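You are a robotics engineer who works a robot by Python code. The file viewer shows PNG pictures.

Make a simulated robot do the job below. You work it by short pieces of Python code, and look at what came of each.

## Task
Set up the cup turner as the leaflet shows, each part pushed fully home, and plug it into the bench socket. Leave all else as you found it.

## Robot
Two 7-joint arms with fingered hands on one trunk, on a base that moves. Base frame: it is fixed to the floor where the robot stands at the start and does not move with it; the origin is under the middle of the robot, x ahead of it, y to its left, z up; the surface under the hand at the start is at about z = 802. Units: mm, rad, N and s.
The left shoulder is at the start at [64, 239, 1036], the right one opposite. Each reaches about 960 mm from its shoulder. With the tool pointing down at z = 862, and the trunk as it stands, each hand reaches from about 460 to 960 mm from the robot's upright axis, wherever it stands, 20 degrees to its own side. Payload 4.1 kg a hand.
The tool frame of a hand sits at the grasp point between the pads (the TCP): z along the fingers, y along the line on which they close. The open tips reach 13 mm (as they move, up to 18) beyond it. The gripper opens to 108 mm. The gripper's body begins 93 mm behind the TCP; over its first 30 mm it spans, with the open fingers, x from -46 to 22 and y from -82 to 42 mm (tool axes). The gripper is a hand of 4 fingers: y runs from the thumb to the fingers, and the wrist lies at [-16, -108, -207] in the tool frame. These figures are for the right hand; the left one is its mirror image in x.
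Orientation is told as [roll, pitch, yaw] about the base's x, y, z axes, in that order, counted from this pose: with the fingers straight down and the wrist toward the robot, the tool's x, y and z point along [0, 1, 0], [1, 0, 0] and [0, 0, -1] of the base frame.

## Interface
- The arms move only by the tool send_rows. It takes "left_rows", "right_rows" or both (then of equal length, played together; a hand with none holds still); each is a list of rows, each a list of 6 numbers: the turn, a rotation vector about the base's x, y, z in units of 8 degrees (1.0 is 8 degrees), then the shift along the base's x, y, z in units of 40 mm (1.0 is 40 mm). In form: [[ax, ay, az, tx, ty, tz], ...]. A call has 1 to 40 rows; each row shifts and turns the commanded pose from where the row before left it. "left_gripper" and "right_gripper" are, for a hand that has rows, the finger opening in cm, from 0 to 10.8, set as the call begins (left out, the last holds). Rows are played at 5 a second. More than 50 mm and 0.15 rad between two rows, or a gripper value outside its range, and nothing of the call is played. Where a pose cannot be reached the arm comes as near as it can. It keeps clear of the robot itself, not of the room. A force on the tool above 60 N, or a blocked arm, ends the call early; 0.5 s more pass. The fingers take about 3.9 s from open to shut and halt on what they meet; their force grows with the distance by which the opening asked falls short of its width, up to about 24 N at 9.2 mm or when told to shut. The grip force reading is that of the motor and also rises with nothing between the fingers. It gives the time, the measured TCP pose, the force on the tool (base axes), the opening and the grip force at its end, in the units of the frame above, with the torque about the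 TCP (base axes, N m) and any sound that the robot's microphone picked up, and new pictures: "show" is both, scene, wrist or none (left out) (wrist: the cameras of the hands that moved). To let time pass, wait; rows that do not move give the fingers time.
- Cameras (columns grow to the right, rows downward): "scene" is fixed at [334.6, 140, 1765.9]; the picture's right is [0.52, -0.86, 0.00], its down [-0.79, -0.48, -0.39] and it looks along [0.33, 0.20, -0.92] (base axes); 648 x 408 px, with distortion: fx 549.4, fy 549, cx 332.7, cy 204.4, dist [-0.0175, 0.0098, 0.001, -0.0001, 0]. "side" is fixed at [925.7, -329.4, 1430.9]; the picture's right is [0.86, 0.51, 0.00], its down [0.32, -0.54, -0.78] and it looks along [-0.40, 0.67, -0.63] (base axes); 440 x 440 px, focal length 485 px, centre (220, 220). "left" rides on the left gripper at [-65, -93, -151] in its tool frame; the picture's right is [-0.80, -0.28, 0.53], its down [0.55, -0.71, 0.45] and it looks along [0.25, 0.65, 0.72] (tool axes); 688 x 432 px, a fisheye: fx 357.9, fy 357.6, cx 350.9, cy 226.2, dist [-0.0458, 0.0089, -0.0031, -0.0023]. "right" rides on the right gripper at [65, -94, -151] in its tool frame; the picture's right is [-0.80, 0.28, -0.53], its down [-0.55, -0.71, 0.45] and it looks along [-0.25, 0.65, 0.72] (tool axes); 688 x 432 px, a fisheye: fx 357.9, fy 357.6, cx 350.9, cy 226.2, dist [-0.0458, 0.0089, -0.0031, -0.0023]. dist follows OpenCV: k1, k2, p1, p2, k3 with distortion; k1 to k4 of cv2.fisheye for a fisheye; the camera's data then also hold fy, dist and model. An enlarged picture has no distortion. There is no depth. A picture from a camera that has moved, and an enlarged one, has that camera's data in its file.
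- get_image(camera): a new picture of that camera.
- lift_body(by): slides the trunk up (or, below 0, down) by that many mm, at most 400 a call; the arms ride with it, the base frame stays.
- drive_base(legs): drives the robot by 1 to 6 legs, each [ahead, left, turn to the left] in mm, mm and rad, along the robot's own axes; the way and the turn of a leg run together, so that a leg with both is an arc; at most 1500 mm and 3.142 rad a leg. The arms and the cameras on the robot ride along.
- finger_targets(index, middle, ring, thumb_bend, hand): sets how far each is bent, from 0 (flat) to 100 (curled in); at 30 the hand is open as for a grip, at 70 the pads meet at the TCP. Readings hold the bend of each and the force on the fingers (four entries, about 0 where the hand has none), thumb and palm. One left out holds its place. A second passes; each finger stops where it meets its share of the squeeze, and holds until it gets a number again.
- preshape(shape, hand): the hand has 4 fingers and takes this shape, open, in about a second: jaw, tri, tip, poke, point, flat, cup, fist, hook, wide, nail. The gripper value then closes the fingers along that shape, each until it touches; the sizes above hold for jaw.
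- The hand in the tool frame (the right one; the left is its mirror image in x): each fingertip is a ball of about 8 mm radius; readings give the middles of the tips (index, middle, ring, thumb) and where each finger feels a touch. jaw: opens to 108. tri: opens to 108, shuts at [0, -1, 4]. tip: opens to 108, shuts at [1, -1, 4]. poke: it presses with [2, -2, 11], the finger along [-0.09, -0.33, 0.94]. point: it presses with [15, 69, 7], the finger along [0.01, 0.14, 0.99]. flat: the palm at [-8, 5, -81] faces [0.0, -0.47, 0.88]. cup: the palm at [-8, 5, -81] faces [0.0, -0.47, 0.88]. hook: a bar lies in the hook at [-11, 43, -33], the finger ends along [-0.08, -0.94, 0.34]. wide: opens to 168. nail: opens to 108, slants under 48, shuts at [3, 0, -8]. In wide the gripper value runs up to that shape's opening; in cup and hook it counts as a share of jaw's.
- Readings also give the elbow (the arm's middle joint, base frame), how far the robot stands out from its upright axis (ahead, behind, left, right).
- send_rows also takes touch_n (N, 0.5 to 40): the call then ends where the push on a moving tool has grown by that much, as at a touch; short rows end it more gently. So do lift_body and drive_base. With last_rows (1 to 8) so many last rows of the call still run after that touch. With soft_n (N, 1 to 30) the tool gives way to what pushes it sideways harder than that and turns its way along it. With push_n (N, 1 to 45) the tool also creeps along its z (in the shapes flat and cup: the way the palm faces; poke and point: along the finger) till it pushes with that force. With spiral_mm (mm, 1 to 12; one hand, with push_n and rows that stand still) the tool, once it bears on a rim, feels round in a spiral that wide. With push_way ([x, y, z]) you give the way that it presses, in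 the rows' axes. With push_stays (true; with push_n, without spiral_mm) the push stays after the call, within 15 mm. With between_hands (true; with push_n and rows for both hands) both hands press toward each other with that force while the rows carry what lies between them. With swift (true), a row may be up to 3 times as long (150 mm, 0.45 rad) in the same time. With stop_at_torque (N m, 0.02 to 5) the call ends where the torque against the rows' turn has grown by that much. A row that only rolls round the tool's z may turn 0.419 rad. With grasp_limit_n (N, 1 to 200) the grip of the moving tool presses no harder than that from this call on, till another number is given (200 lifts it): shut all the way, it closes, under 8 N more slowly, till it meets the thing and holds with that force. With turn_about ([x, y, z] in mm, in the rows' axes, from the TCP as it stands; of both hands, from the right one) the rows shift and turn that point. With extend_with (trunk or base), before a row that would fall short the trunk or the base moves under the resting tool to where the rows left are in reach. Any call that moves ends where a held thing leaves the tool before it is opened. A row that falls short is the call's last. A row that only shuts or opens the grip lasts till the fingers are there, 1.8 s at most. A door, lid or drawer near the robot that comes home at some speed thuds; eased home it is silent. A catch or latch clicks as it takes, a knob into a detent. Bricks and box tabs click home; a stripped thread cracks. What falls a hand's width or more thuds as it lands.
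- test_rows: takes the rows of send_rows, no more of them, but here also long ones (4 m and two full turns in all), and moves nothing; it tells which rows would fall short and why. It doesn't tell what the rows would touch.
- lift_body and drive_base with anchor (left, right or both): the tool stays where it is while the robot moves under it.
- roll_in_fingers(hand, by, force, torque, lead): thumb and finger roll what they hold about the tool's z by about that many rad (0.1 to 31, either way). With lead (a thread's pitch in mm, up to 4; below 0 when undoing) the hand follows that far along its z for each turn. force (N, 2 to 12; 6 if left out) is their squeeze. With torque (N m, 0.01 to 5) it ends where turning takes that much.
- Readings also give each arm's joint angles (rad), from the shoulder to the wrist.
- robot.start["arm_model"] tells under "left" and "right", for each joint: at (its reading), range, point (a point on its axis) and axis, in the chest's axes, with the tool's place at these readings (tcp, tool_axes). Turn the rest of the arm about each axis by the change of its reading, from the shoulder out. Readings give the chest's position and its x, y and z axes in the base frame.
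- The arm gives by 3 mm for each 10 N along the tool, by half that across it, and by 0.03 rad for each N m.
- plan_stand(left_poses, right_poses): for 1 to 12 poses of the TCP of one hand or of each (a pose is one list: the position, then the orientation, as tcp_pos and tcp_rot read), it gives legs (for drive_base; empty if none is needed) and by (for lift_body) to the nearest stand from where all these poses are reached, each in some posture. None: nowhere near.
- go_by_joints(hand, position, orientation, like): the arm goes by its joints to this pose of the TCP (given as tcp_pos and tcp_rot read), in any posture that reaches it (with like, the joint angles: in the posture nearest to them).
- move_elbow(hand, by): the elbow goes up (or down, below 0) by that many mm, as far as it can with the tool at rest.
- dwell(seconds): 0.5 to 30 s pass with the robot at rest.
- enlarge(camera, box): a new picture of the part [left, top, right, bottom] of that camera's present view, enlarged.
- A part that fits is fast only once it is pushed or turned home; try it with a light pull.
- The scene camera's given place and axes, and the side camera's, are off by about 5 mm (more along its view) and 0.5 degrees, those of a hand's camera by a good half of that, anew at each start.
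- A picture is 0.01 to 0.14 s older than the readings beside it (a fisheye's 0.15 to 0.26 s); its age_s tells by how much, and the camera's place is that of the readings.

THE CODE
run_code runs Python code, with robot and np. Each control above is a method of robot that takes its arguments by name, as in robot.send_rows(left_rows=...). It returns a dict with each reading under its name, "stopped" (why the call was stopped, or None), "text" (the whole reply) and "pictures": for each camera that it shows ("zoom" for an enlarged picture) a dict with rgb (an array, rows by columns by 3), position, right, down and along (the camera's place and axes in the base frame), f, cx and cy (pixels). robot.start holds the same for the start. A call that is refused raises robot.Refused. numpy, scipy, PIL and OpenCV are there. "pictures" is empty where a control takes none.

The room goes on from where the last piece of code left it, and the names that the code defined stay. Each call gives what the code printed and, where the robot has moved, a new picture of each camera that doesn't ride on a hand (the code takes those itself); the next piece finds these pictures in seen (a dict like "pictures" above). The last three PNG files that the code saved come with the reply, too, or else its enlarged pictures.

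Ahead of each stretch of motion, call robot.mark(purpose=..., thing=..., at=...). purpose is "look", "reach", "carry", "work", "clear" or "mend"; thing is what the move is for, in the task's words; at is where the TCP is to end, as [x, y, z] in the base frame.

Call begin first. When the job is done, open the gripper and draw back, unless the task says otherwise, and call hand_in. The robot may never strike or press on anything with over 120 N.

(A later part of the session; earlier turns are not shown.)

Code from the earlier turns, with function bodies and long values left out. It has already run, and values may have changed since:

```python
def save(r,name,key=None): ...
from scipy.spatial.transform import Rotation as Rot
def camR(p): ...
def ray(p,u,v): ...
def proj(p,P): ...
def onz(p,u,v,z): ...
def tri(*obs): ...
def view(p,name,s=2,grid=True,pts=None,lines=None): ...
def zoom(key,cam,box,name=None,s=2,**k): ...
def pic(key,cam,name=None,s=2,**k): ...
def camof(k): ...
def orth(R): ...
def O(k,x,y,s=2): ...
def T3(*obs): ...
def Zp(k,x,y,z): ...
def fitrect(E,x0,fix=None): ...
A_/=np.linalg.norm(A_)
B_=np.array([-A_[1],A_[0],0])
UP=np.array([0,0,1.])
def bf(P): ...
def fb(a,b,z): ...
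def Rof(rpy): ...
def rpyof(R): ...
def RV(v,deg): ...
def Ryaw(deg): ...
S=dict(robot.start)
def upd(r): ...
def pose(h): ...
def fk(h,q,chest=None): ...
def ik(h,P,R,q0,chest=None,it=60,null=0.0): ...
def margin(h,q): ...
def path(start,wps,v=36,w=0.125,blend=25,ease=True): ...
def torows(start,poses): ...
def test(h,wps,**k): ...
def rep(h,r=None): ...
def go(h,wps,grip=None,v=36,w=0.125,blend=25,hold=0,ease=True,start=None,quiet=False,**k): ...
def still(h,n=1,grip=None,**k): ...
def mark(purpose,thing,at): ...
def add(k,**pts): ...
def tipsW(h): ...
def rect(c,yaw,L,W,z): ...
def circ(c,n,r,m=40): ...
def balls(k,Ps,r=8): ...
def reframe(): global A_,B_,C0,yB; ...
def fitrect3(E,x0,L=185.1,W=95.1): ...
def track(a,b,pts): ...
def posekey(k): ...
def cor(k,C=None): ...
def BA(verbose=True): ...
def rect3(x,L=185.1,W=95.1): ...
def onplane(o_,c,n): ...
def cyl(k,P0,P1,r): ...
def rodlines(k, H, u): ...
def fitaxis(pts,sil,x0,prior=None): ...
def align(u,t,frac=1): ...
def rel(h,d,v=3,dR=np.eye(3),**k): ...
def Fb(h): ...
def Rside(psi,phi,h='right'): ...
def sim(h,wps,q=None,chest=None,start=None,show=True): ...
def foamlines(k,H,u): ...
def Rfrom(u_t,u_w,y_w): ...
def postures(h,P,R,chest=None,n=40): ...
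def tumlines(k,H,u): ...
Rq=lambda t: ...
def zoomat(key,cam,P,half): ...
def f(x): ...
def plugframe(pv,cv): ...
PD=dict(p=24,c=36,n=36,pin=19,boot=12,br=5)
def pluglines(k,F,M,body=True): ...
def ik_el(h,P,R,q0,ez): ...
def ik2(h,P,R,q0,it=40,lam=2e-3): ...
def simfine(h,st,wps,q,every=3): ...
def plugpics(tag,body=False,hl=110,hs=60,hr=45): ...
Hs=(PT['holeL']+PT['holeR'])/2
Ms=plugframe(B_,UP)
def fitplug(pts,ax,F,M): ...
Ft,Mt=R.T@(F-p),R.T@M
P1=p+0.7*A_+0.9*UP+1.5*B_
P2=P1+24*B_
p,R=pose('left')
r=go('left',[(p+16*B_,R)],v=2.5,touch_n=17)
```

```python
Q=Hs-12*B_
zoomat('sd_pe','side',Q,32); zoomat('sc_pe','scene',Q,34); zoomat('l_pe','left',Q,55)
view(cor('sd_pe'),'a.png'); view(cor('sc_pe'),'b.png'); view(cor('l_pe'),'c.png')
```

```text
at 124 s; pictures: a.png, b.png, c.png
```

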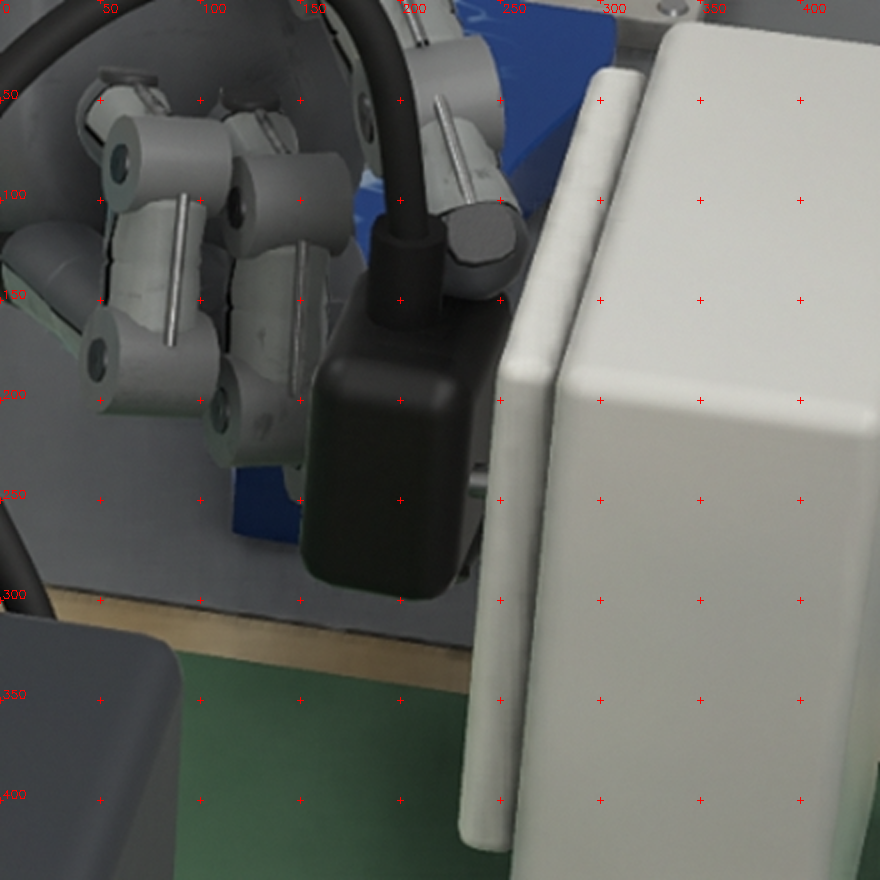

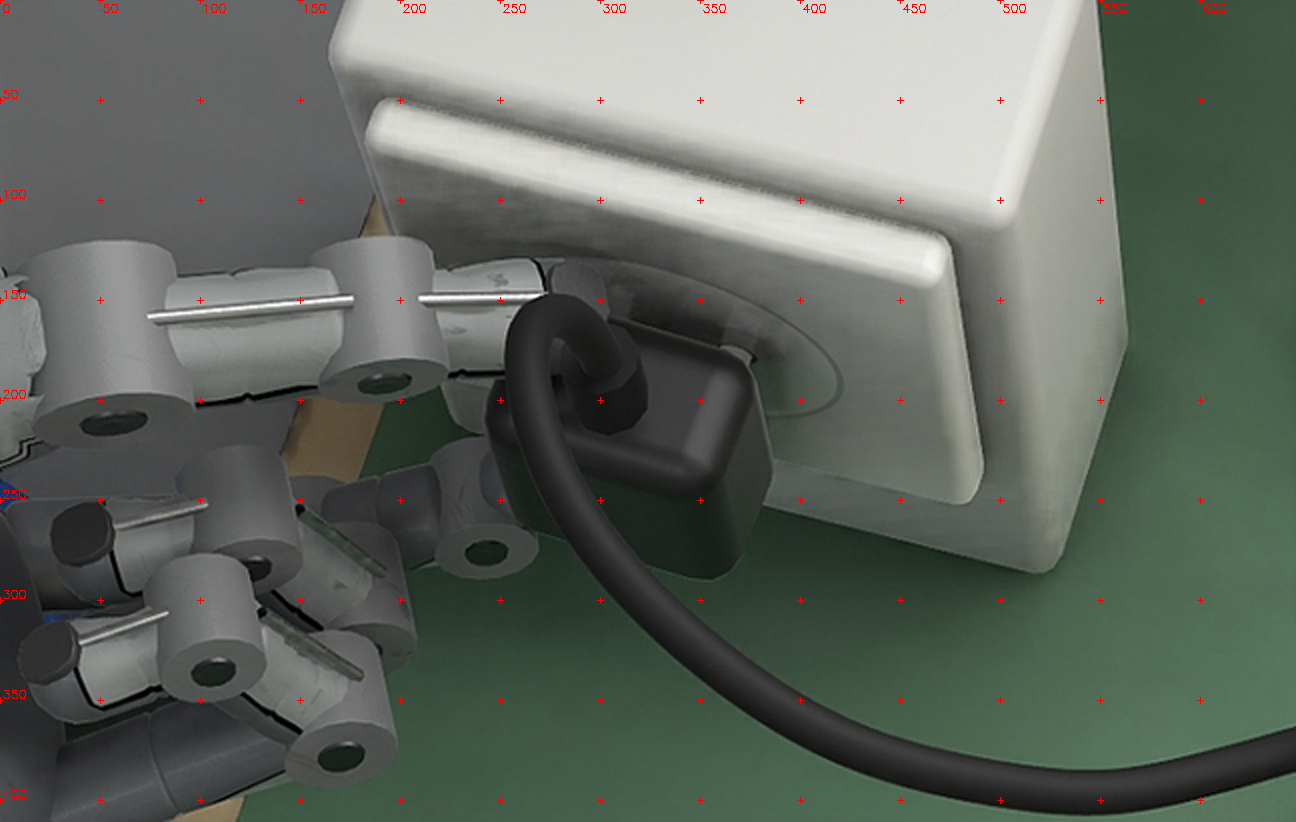

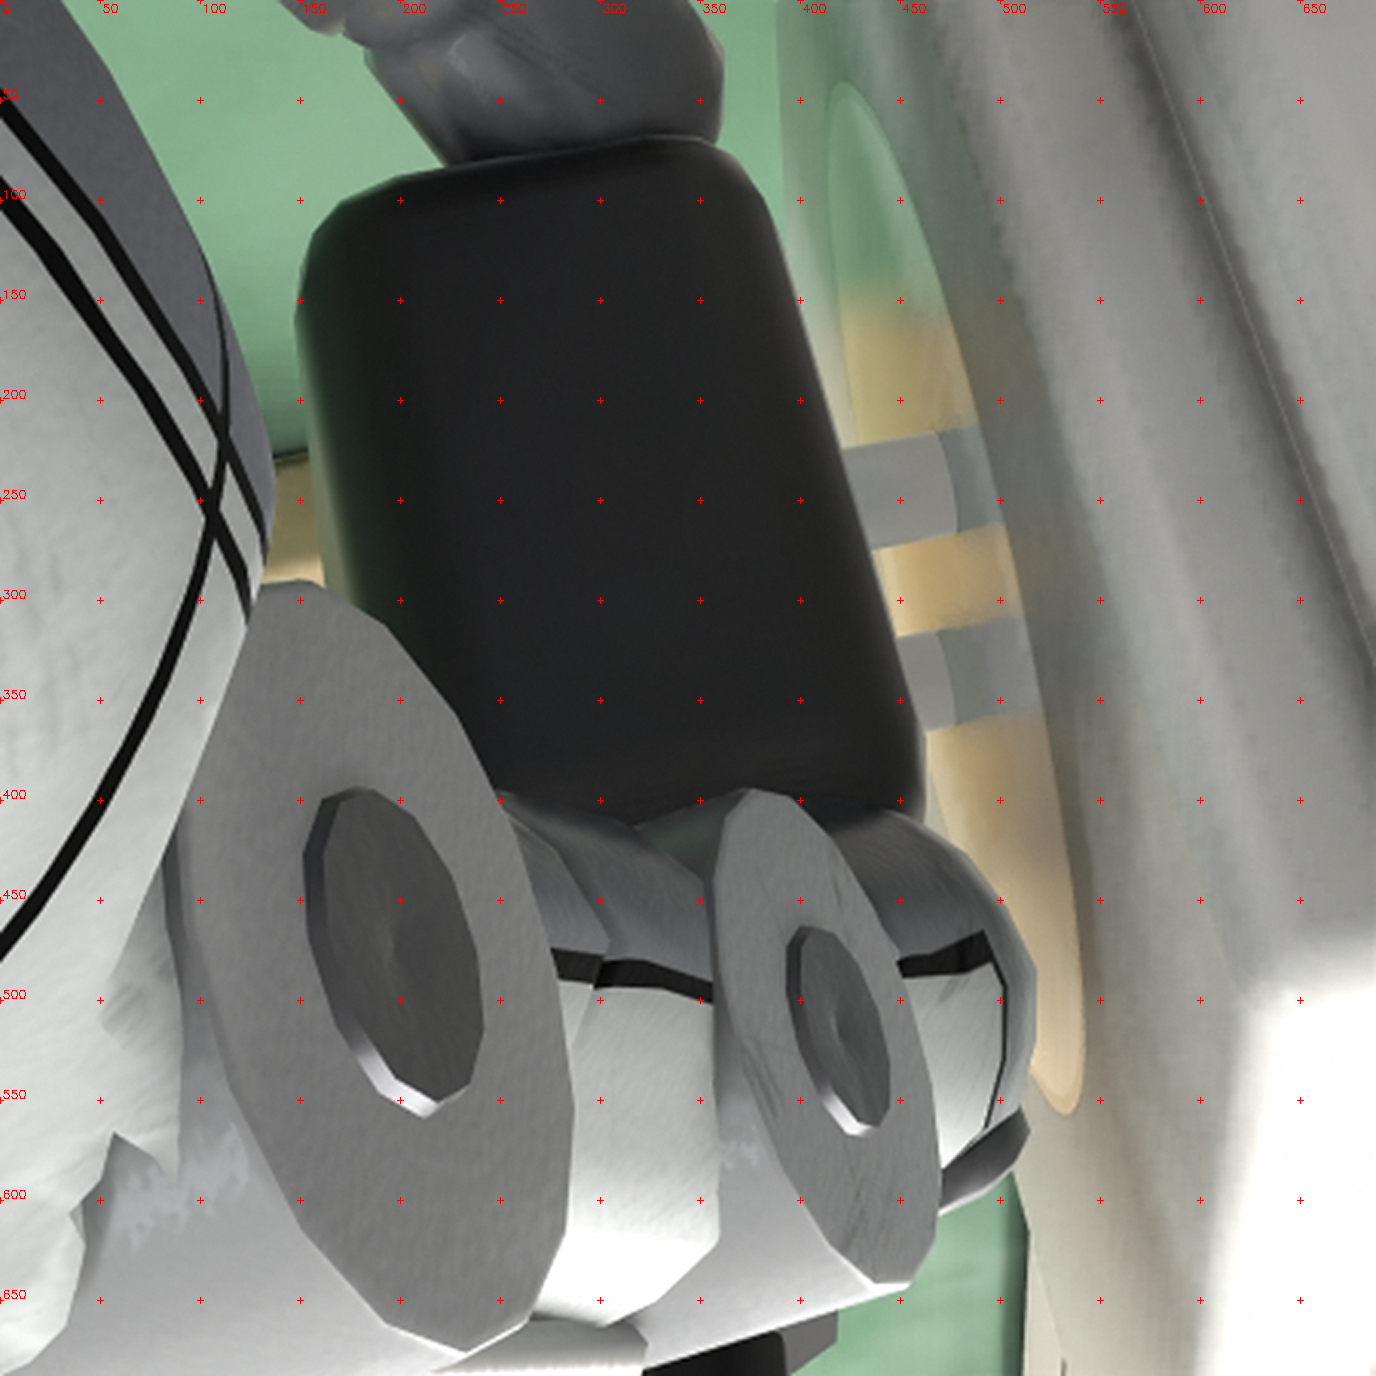

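```python
print(PD)
from scipy.interpolate import splprep, splev
def dense(pts,n=300):
    t,u=splprep(np.array(pts,float).T,s=0,k=3); return np.array(splev(np.linspace(0,1,n),t)).T
cs=dense([(617,412),(605,392),(590,384),(575,400),(575,440),(590,490),(630,550),(690,603),(760,637),(830,654),(890,657),(950,645),(1000,632),(1030,630),(1052,642)])
cr=[(722,420),(728,330),(726,230),(705,160),(650,120),(590,160),(565,250),(572,350),(605,450),(660,560),(715,665),(770,760),(830,850),(868,920)]
RS=[ray(*O('sc_pd',*q)) for q in cs]
CORD=[]
for q in cr:
    o,d=ray(*O('r_pd',*q)); c=[]
    for i,(o2,d2) in enumerate(RS):
        n=np.cross(d,d2); c.append((o2-o)@n/np.linalg.norm(n))
    c=np.array(c); idx=[i for i in range(len(c)) if abs(c[i])<3 and abs(c[i])<=abs(c[max(0,i-1):i+2]).min()]
    out=[]
    for i in idx:
        o2,d2=RS[i]; t=np.linalg.lstsq(np.c_[d,-d2],o2-o,rcond=None)[0]; out.append((i,np.round(bf(o+t[0]*d)),round(c[i],1)))
    print(q,out)
p,R=pose('left')
print('axes in board', np.array([A_,B_,UP])@R)
for t in S['left_fingertips']: print(bf(p+R@np.array(t)))
F=Hs-6.5*B_-0.6*A_; M=Rot.from_rotvec(np.radians(-3)*UP).as_matrix()@Ms
view(cor('sd_pe'),'a.png',lines=pluglines('sd_pe',F,M)); view(cor('sc_pe'),'b.png',lines=pluglines('sc_pe',F,M)); view(cor('r_pd'),'c.png',lines=pluglines('r_pd',F,M))
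```

```text
{'p': 22, 'c': 36, 'n': 34, 'pin': 18.5, 'boot': 16, 'br': 5.5}
(722, 420) [(0, array([-218.,   57.,  924.]), np.float64(0.0)), (20, array([-229.,   64.,  917.]), np.float64(0.1)), (233, array([-124.,   -6.,  985.]), np.float64(-0.0))]
(728, 330) [(3, array([-215.,   52.,  940.]), np.float64(0.1)), (18, array([-224.,   58.,  934.]), np.float64(-0.1)), (234, array([-122.,  -10.,  998.]), np.float64(0.2))]
(726, 230) [(1, array([-210.,   44.,  958.]), np.float64(0.0)), (19, array([-220.,   51.,  951.]), np.float64(-0.2)), (233, array([-121.,  -14., 1011.]), np.float64(0.1))]
(705, 160) [(0, array([-208.,   37.,  967.]), np.float64(-2.8)), (25, array([-219.,   44.,  961.]), np.float64(0.0)), (226, array([-123.,  -18., 1017.]), np.float64(0.1))]
(650, 120) [(42, array([-216.,   32.,  967.]), np.float64(-0.0)), (205, array([-133.,  -19., 1014.]), np.float64(-0.1))]
(590, 160) [(70, array([-207.,   20.,  964.]), np.float64(0.1)), (174, array([-151.,  -14.,  997.]), np.float64(-0.1))]
(565, 250) [(89, array([-202.,   16.,  954.]), np.float64(0.0)), (154, array([-165.,   -6.,  976.]), np.float64(0.1))]
(572, 350) [(82, array([-209.,   25.,  935.]), np.float64(-0.1)), (161, array([-164.,   -3.,  964.]), np.float64(-0.1))]
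(605, 450) [(61, array([-223.,   43.,  912.]), np.float64(-0.1)), (183, array([-153.,   -2.,  958.]), np.float64(-0.0))]
(660, 560) [(37, array([-237.,   65.,  886.]), np.float64(0.0)), (210, array([-140.,    1.,  953.]), np.float64(0.1))]
(715, 665) [(0, array([-230.,   75.,  874.]), np.float64(-0.6)), (21, array([-242.,   84.,  865.]), np.float64(0.1)), (232, array([-130.,    7.,  946.]), np.float64(-0.1))]
(770, 760) [(250, array([-122.,   14.,  938.]), np.float64(-0.2))]
(830, 850) [(269, array([-115.,   22.,  931.]), np.float64(-0.1))]
(868, 920) [(282, array([-109.,   27.,  925.]), np.float64(-0.1))]
axes in board [[ 0.52  0.    0.86]
 [-0.85 -0.07  0.52]
 [ 0.06 -1.   -0.04]]
[-231.2    63.07  866.01]
[-284.76   21.96  894.35]
[-281.1     2.94  897.14]
[-232.57   63.85  915.28]
at 124 s; pictures: a.png, b.png, c.png
```

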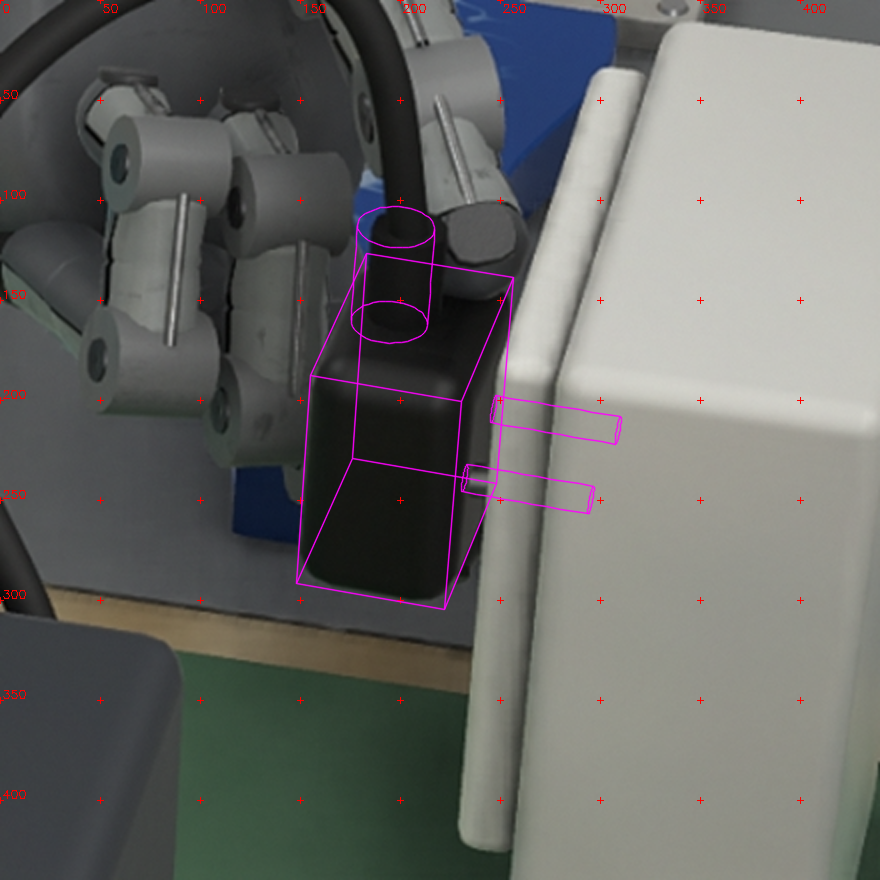

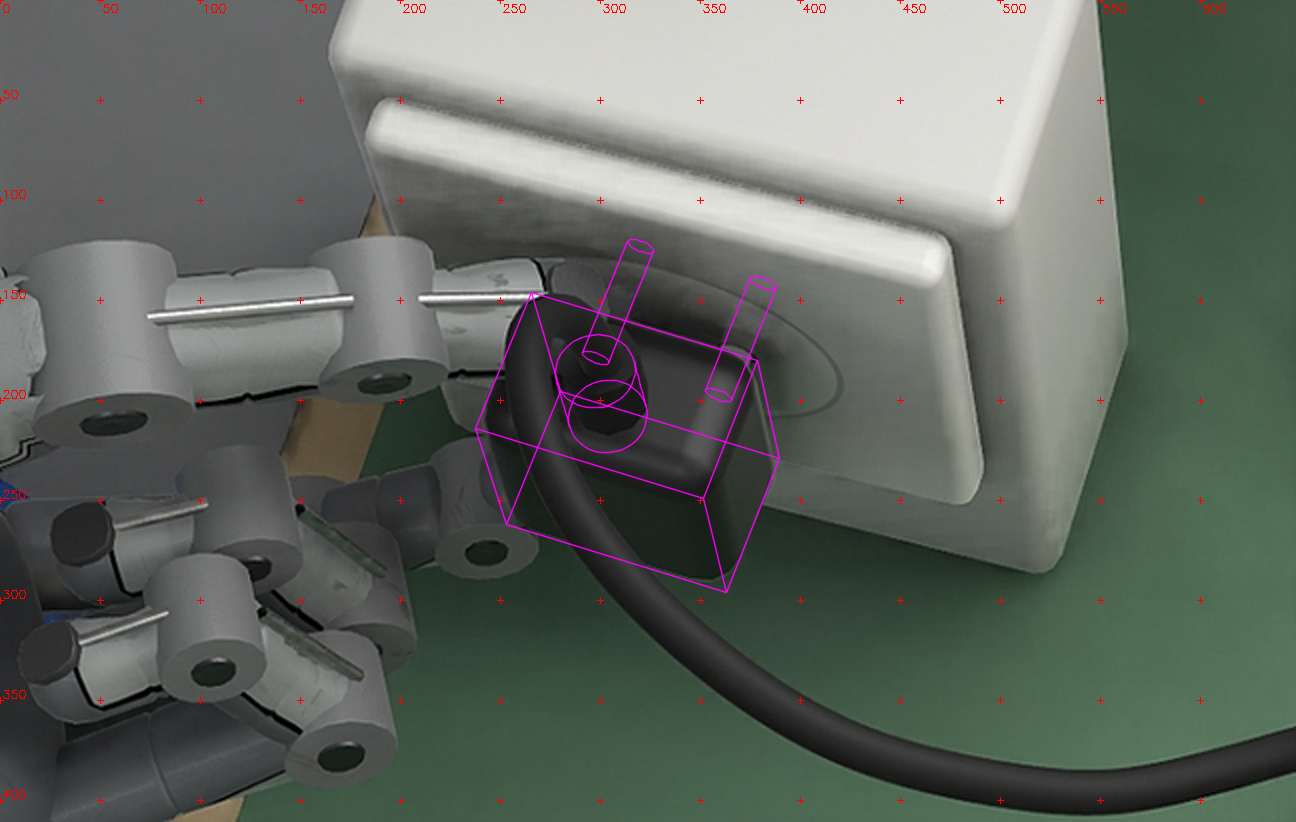

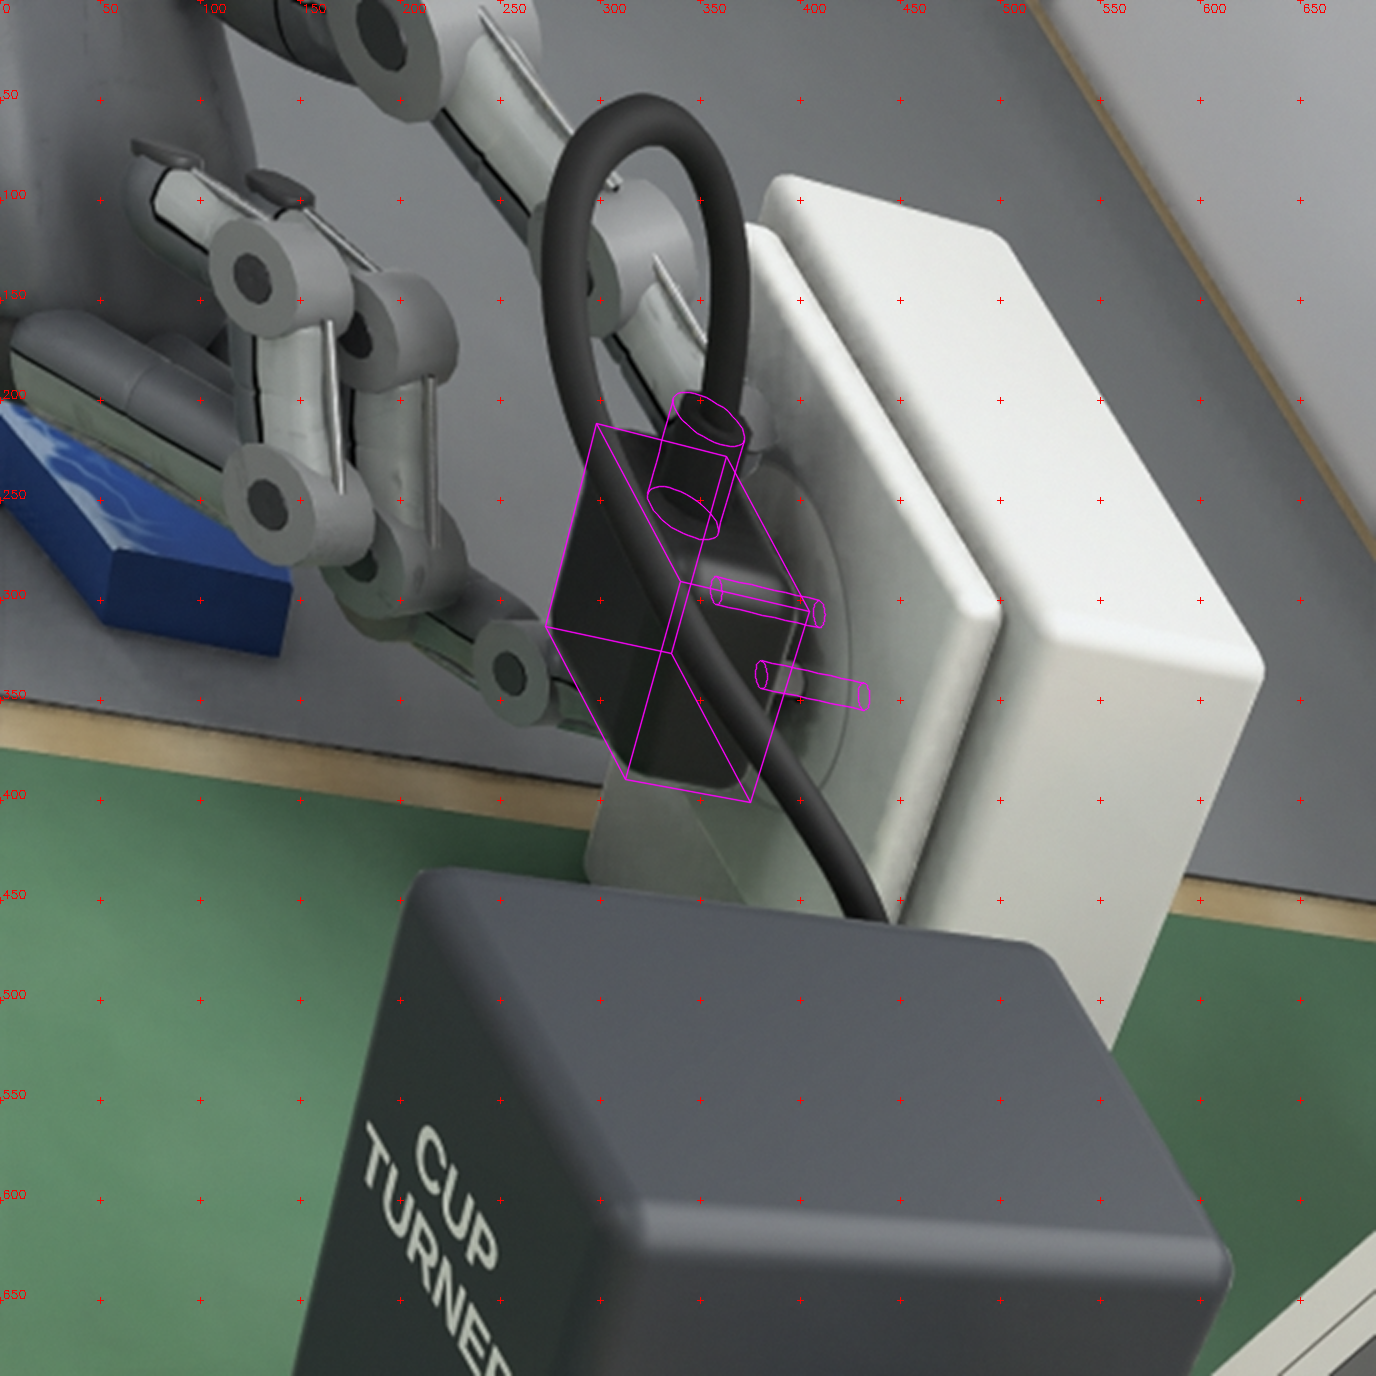

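```python
p,R=pose('left')
def Rplug(deg):
    t=np.radians(deg); z=np.cos(t)*A_+np.sin(t)*B_; y=-UP; x=np.cross(y,z); return np.c_[x,y,z]
print(np.array([A_,B_,UP])@Rplug(31))
Rq=Rplug(52); Rm=Rplug(40)
W1=fb(-239,52,889.5); W2=fb(-236,33,889.3); W3=fb(-220,30,889.0)
test('left',[(W1,Rplug(33)),(W2,Rm),(W3,Rq),(fb(-220,55,889),Rq)])
st=(p,R)
rows=[[0,0,0,*(-2.5*B_/40)]]+[[0.]*6]*2+torows(st,path(st,[(W1,Rplug(33)),(W2,Rm)],8,0.05,8,True))
print(len(rows))
mark('clear','plug',W2)
r=upd(robot.send_rows(left_rows=[[float(x) for x in q] for q in rows],left_gripper=4.7)); rep('left',r)
def sockpics(tag):
    Q=Hs-12*B_
    zoomat('sd_'+tag,'side',Q,40); zoomat('sc_'+tag,'scene',Q,45); zoomat('r_'+tag,'right',Q,40)
    view(cor('sd_'+tag),'a.png'); view(cor('sc_'+tag),'b.png'); view(cor('r_'+tag),'c.png')
sockpics('pf')
```

```text
[[ 0.52  0.    0.86]
 [-0.86  0.    0.52]
 [ 0.   -1.    0.  ]]
every row is in reach
left fingertips at the last pose, as now bent (base frame): [[598.0, 418.0, 866.0], [532.0, 435.0, 891.0], [518.0, 421.0, 893.0], [595.0, 417.0, 915.0]]
9
left t 126.7 stop: None | pos [566.1 427.5 889.4] bf [-233.99   31.24  889.4 ] rpy [150.75  89.67 -63.03] 
  F [0.6, 0.6, -0.2] T [0.04, 0.02, 0.05] w 46.3 gf 0.1 ff [0.0, 0.0, 0.0, 0.0, 0.0, 0.0] 
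  tips [[0.2, 31.0, 3.5], [9.2, -3.7, -51.5], [27.0, -7.6, -59.8], [2.7, -32.4, 3.3]] q [-0.019, 1.443, -0.628, 1.775, -0.574, 0.216, -1.449]
  > left joints allow a turn about the tool's z of: [3.84, -6.283]
at 127 s; pictures: scene, side, a.png, b.png, c.png
```

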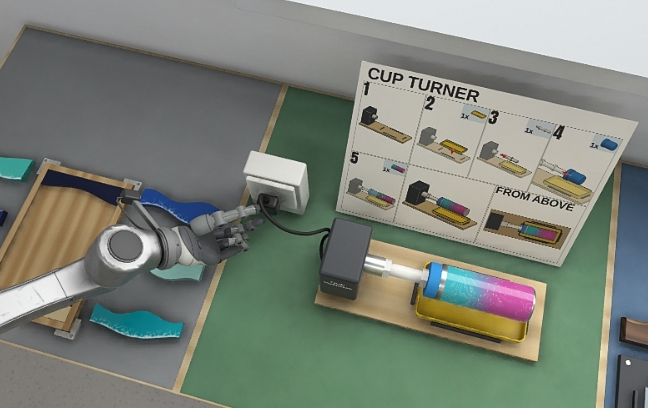

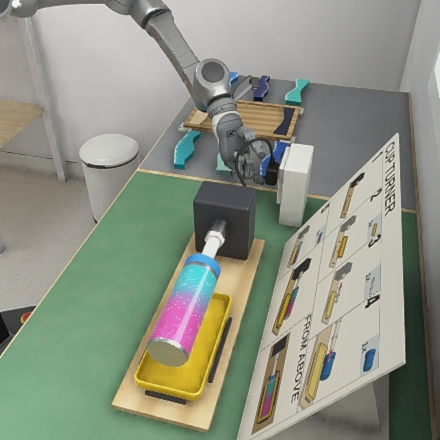

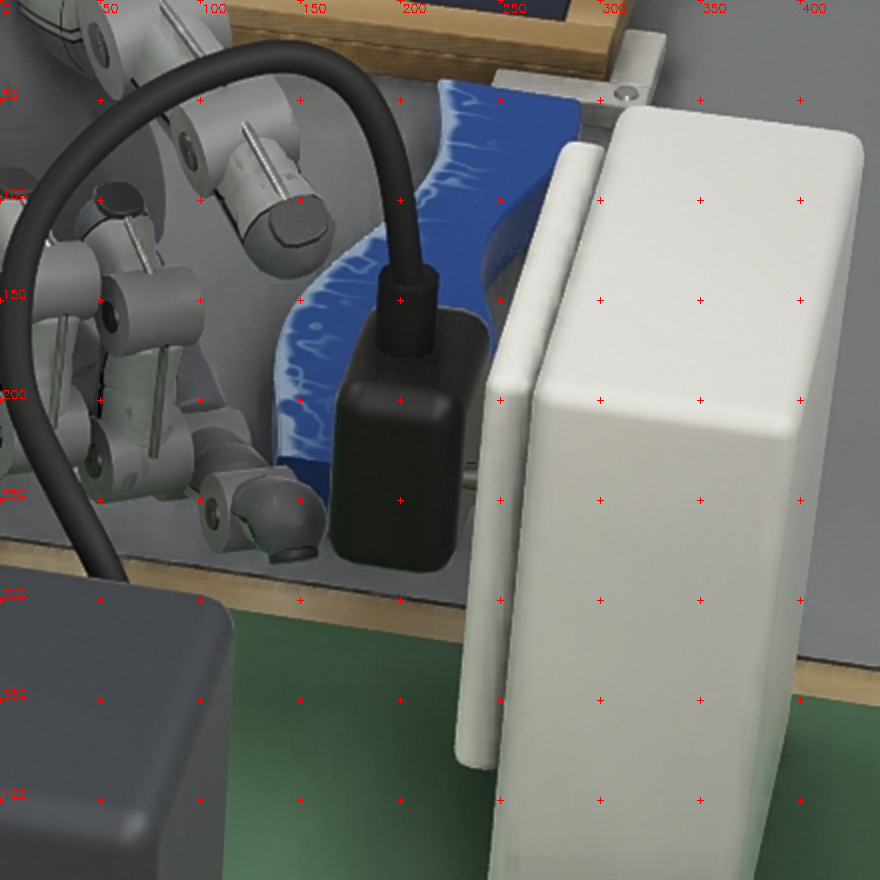

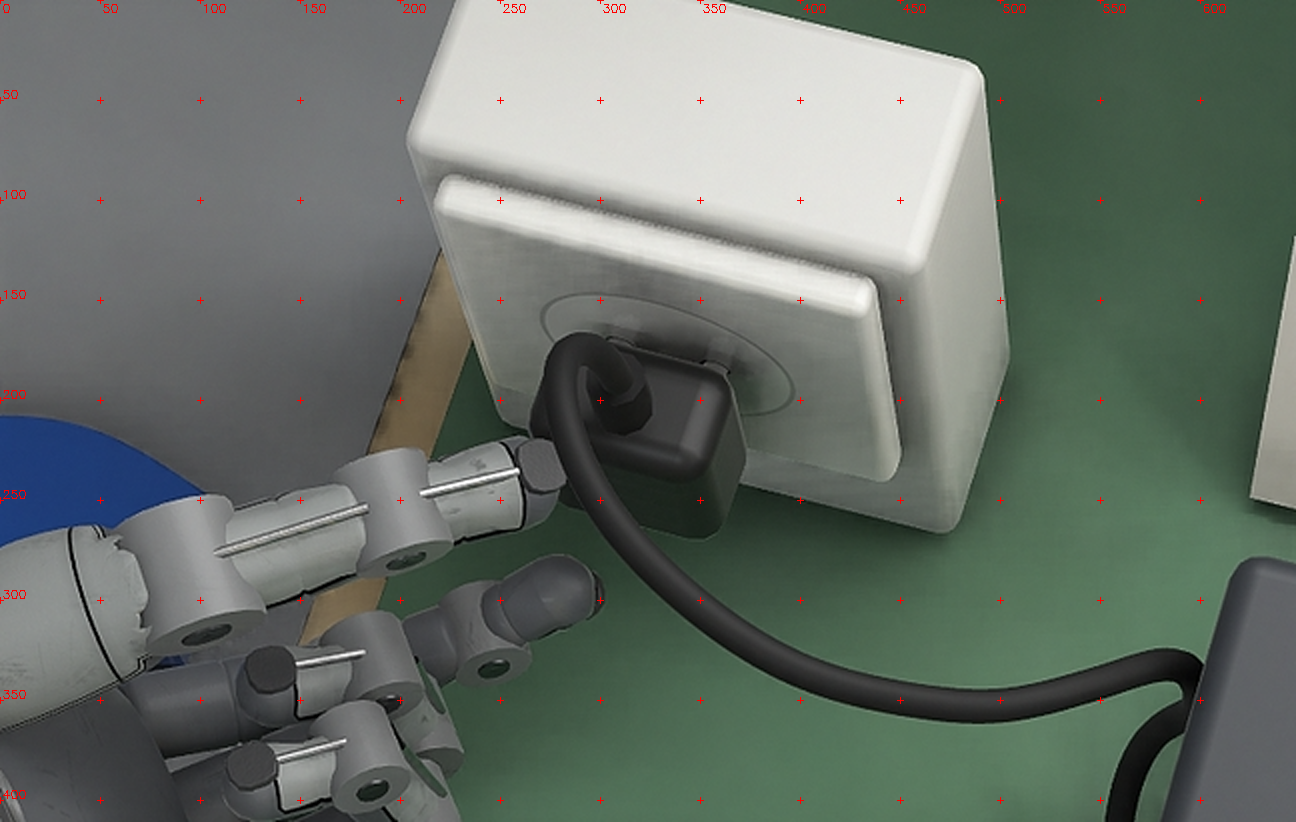

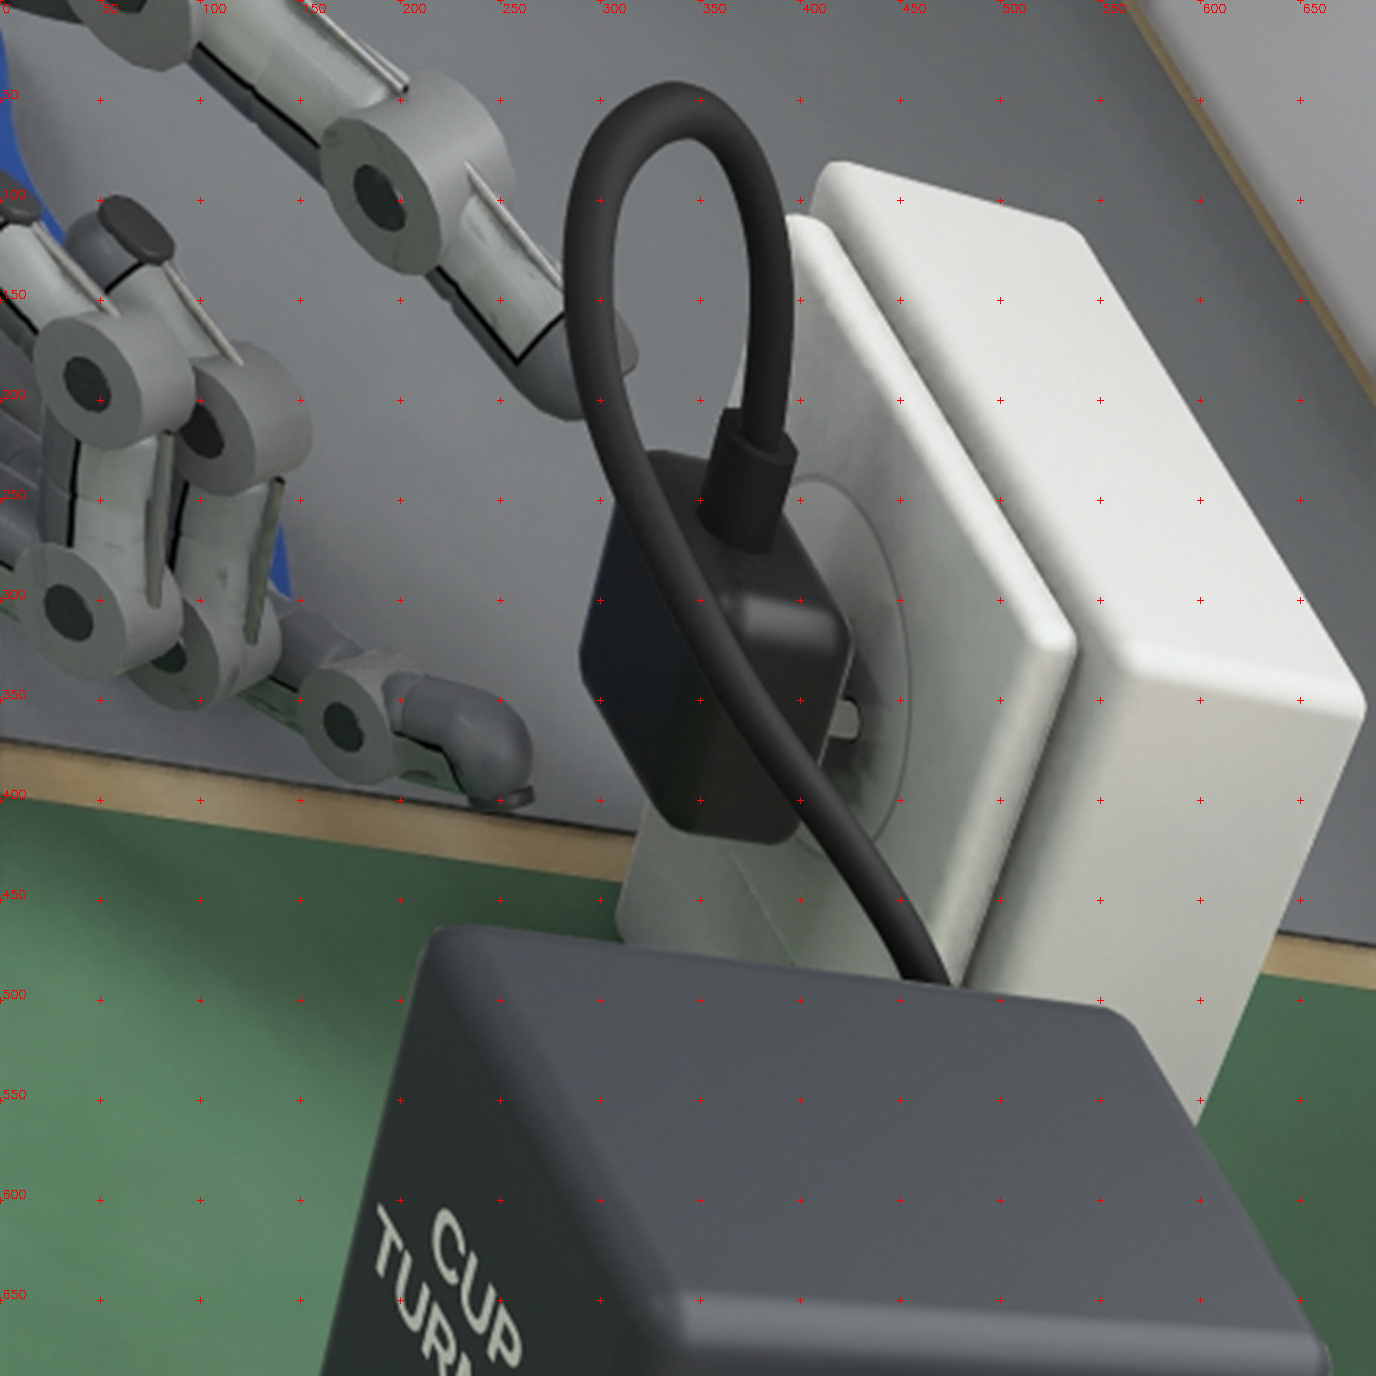

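```python
Rq=Rplug(50); W3=fb(-220.5,32,889.0)
mark('reach','plug',W3)
r=go('left',[(W3,Rq)],grip=0,v=2.2,w=0.028,hold=1)
p,R=pose('left')
for t in S['left_fingertips']: print(bf(p+R@np.array(t)))
print(S['left_elbow'])
sockpics('pg')
```

```text
left t 129.0 stop: None | pos [571.3 415.9 889.2] bf [-221.42   33.12  889.2 ] rpy [-176.24   89.84  -20.68] 
  F [0.1, 0.5, -0.4] T [0.02, 0.0, 0.01] w 0.0 gf 2.8 ff [0.0, 0.0, 0.0, 0.1, 0.1, 0.0] 
  tips [[-1.7, 3.6, 6.3], [9.2, -4.3, -53.8], [27.3, -7.8, -63.5], [-0.8, -9.3, 3.3]] q [0.11, 1.501, -0.845, 1.901, -0.585, -0.08, -1.293]
  > left joints allow a turn about the tool's z of: [3.142, -5.236]
[-218.65   39.04  885.62]
[-249.02  -13.98  893.35]
[-241.42  -33.07  896.82]
[-219.92   36.14  898.51]
[111.4, 618.0, 1160.6]
at 129 s; pictures: scene, side, a.png, b.png, c.png
```

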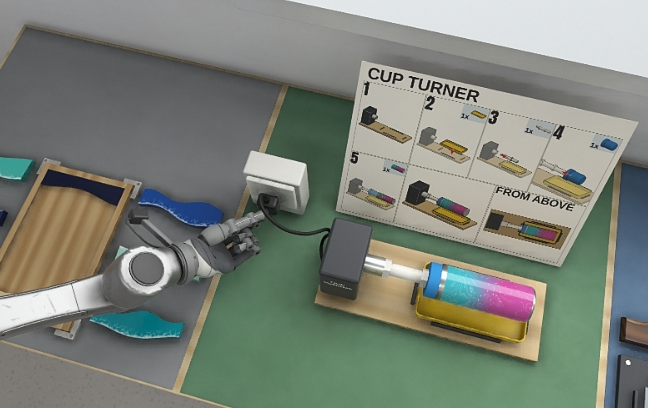

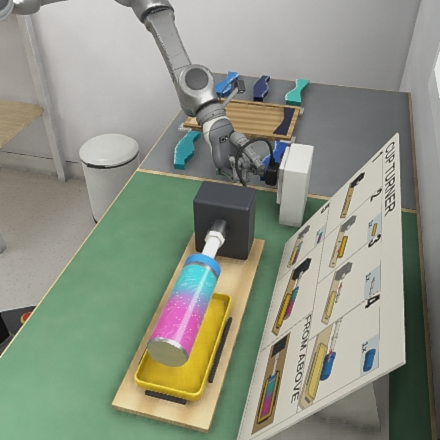

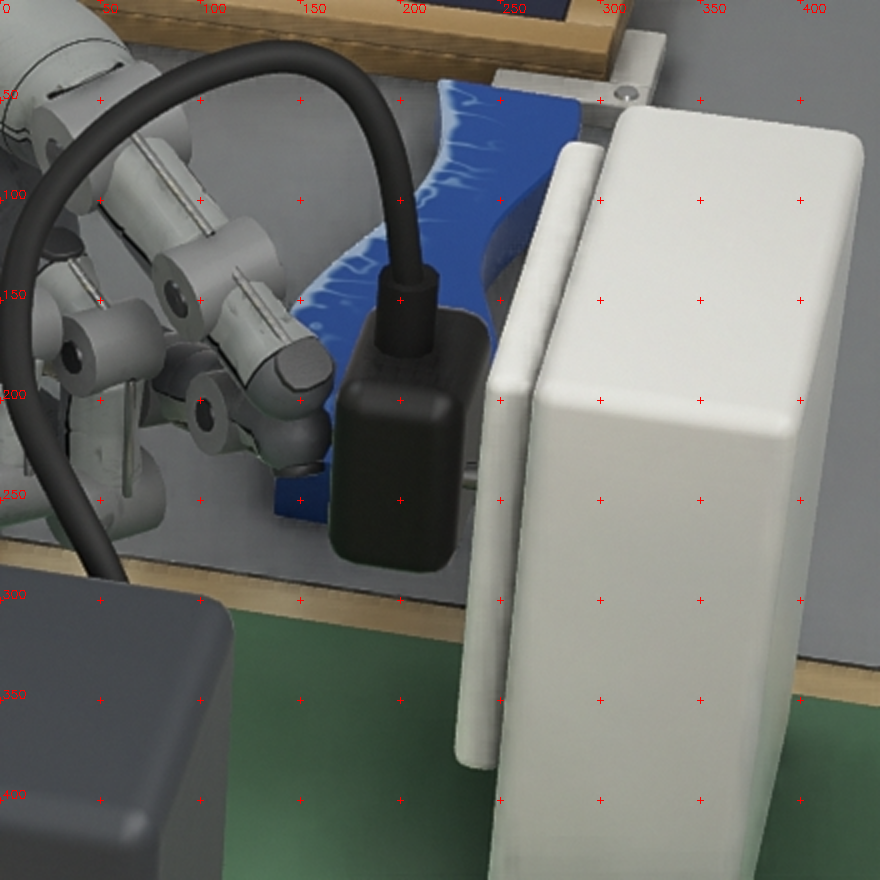

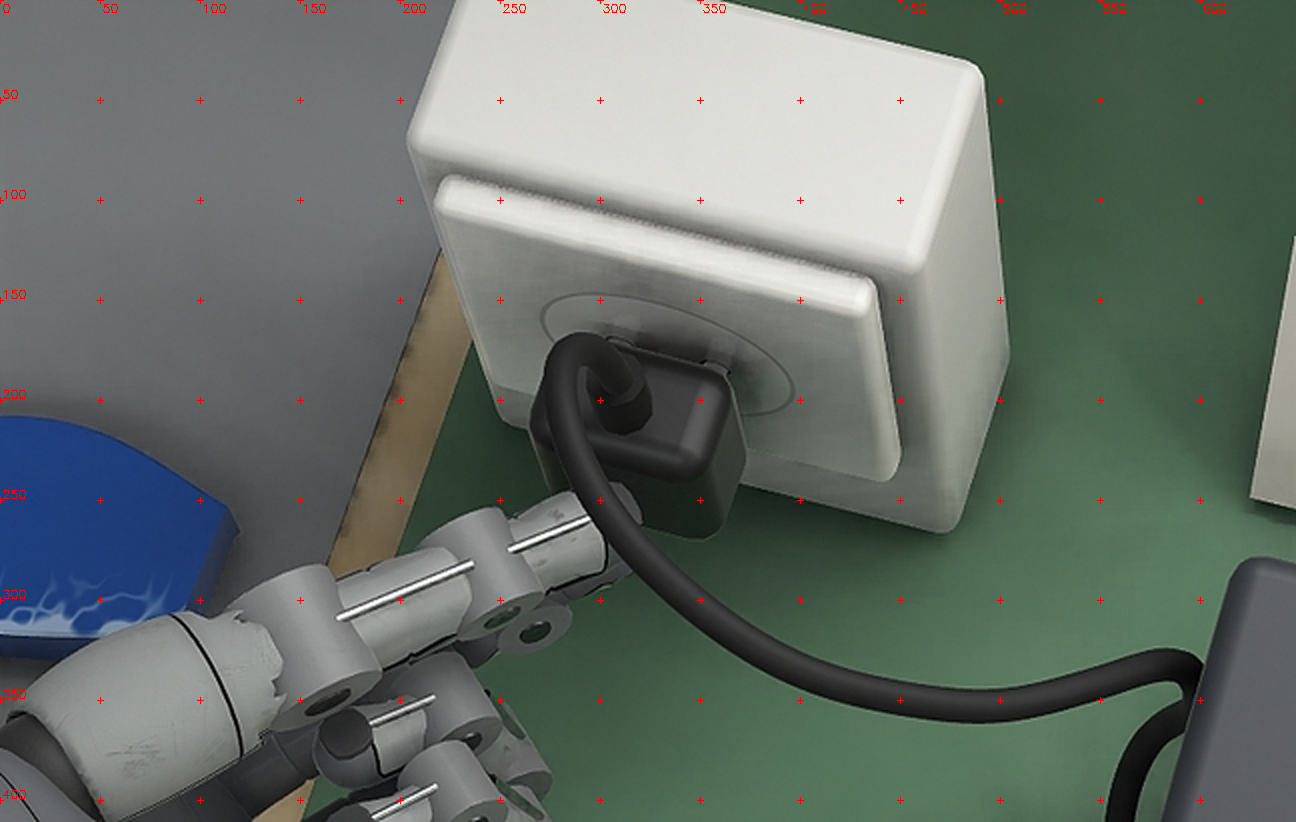

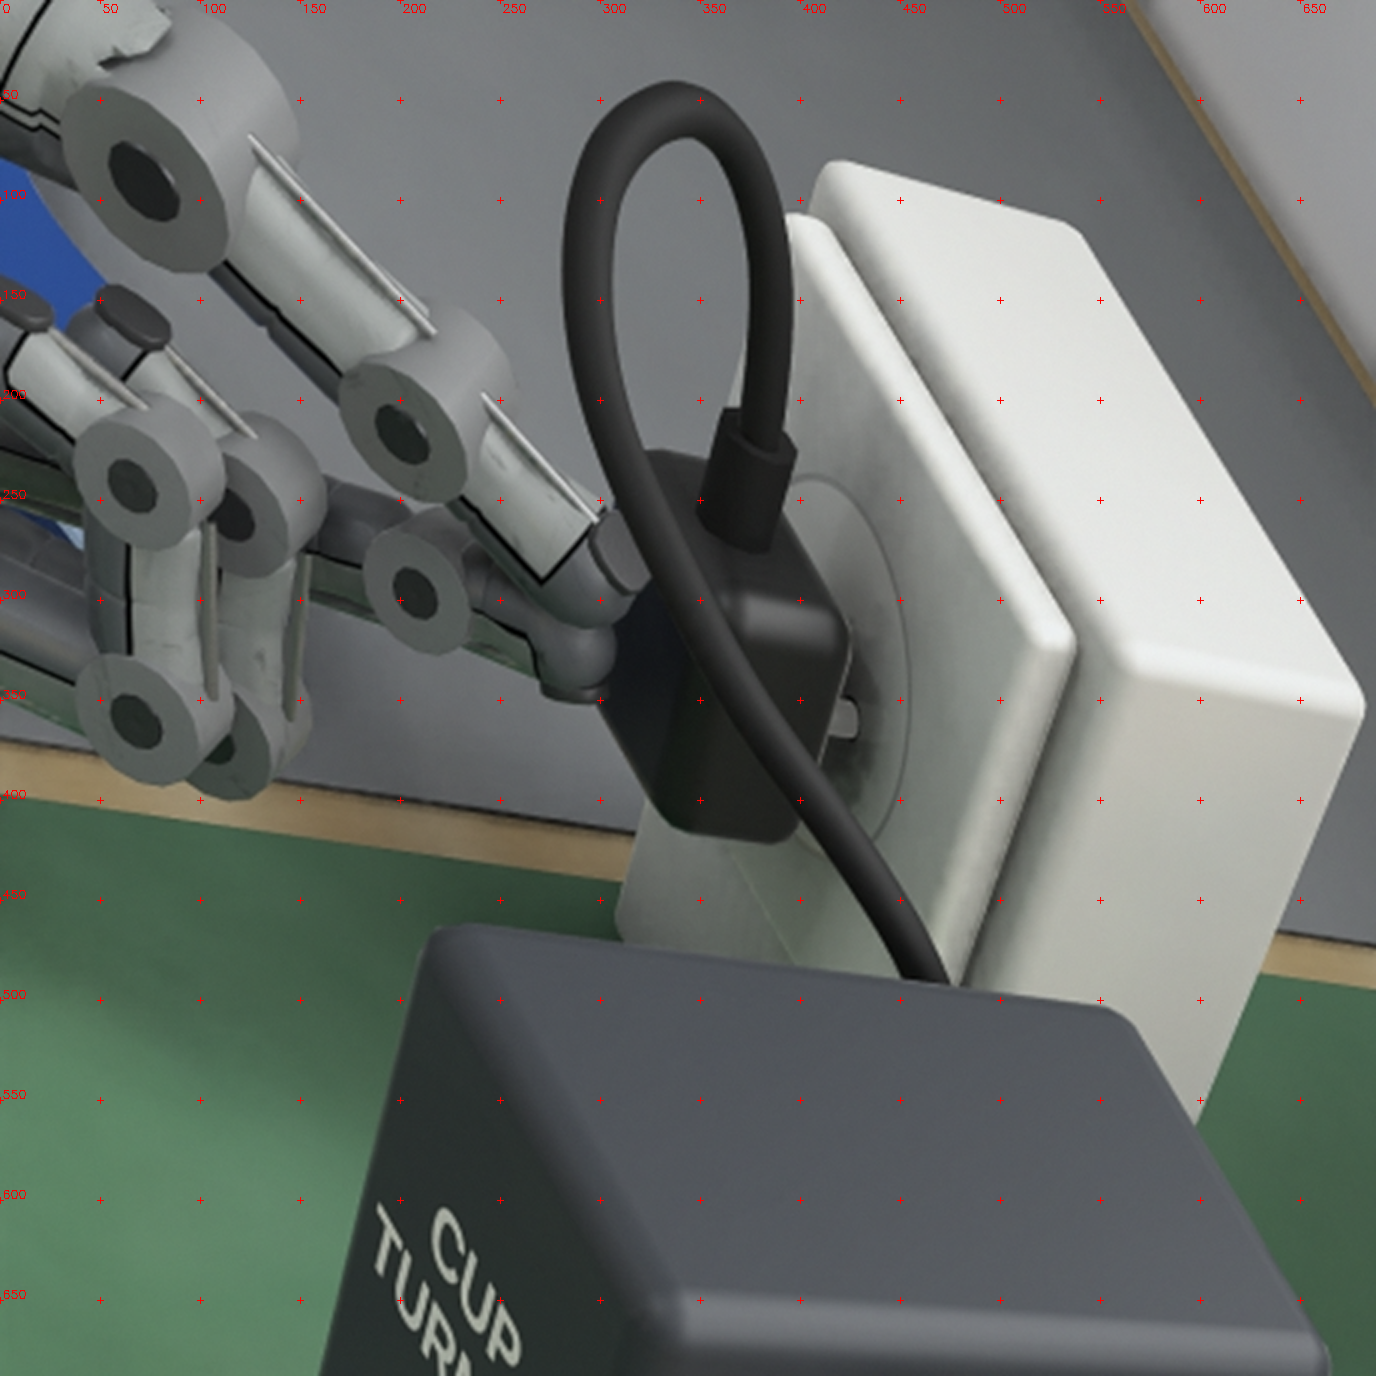

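```python
p,R=pose('left')
P1=p+1.5*A_-1.0*UP+2*B_; P2=P1+25*B_
mark('work','plug',P1+9*B_)
r=go('left',[(P1,R),(P2,R)],v=2.5,blend=1,touch_n=30)
p,R=pose('left'); print(Fb('left'))
for t in S['left_fingertips']: print(bf(p+R@np.array(t)))
sockpics('ph')
```

```text
left t 131.5 stop: stopped in row 10 (left hand): the force on the tool changed by as much as was asked; the commanded pose now lies on the row's line, as far along as the tool got | pos [577.7 414.2 885.5] bf [-218.05   38.82  885.5 ] rpy [164.5   89.9  -40.22] 
  F [-6.1, -1.9, 0.5] T [0.0, 0.02, 0.0] w 0.0 gf 20.2 ff [0.1, 0.0, 0.0, 0.0, 0.0, 0.1] 
  tips [[-2.0, 2.7, 3.7], [8.3, -2.2, -63.2], [26.7, -5.9, -70.0], [-1.0, -7.2, 2.8]] q [0.148, 1.491, -0.876, 1.88, -0.581, -0.07, -1.295]
  > left joints allow a turn about the tool's z of: [3.316, -5.236]
  > heard: snap
  > stopped in row 10 (left hand): the force on the tool changed by as much as was asked; the commanded pose now lies on the row's line, as far along as the tool got
[ 0.19 -6.39  0.5 ]
[-217.18   42.94  882.81]
[-252.66  -14.72  887.59]
[-243.04  -31.82  891.29]
[-217.01   41.6   892.7 ]
at 132 s; pictures: scene, side, a.png, b.png, c.png
```

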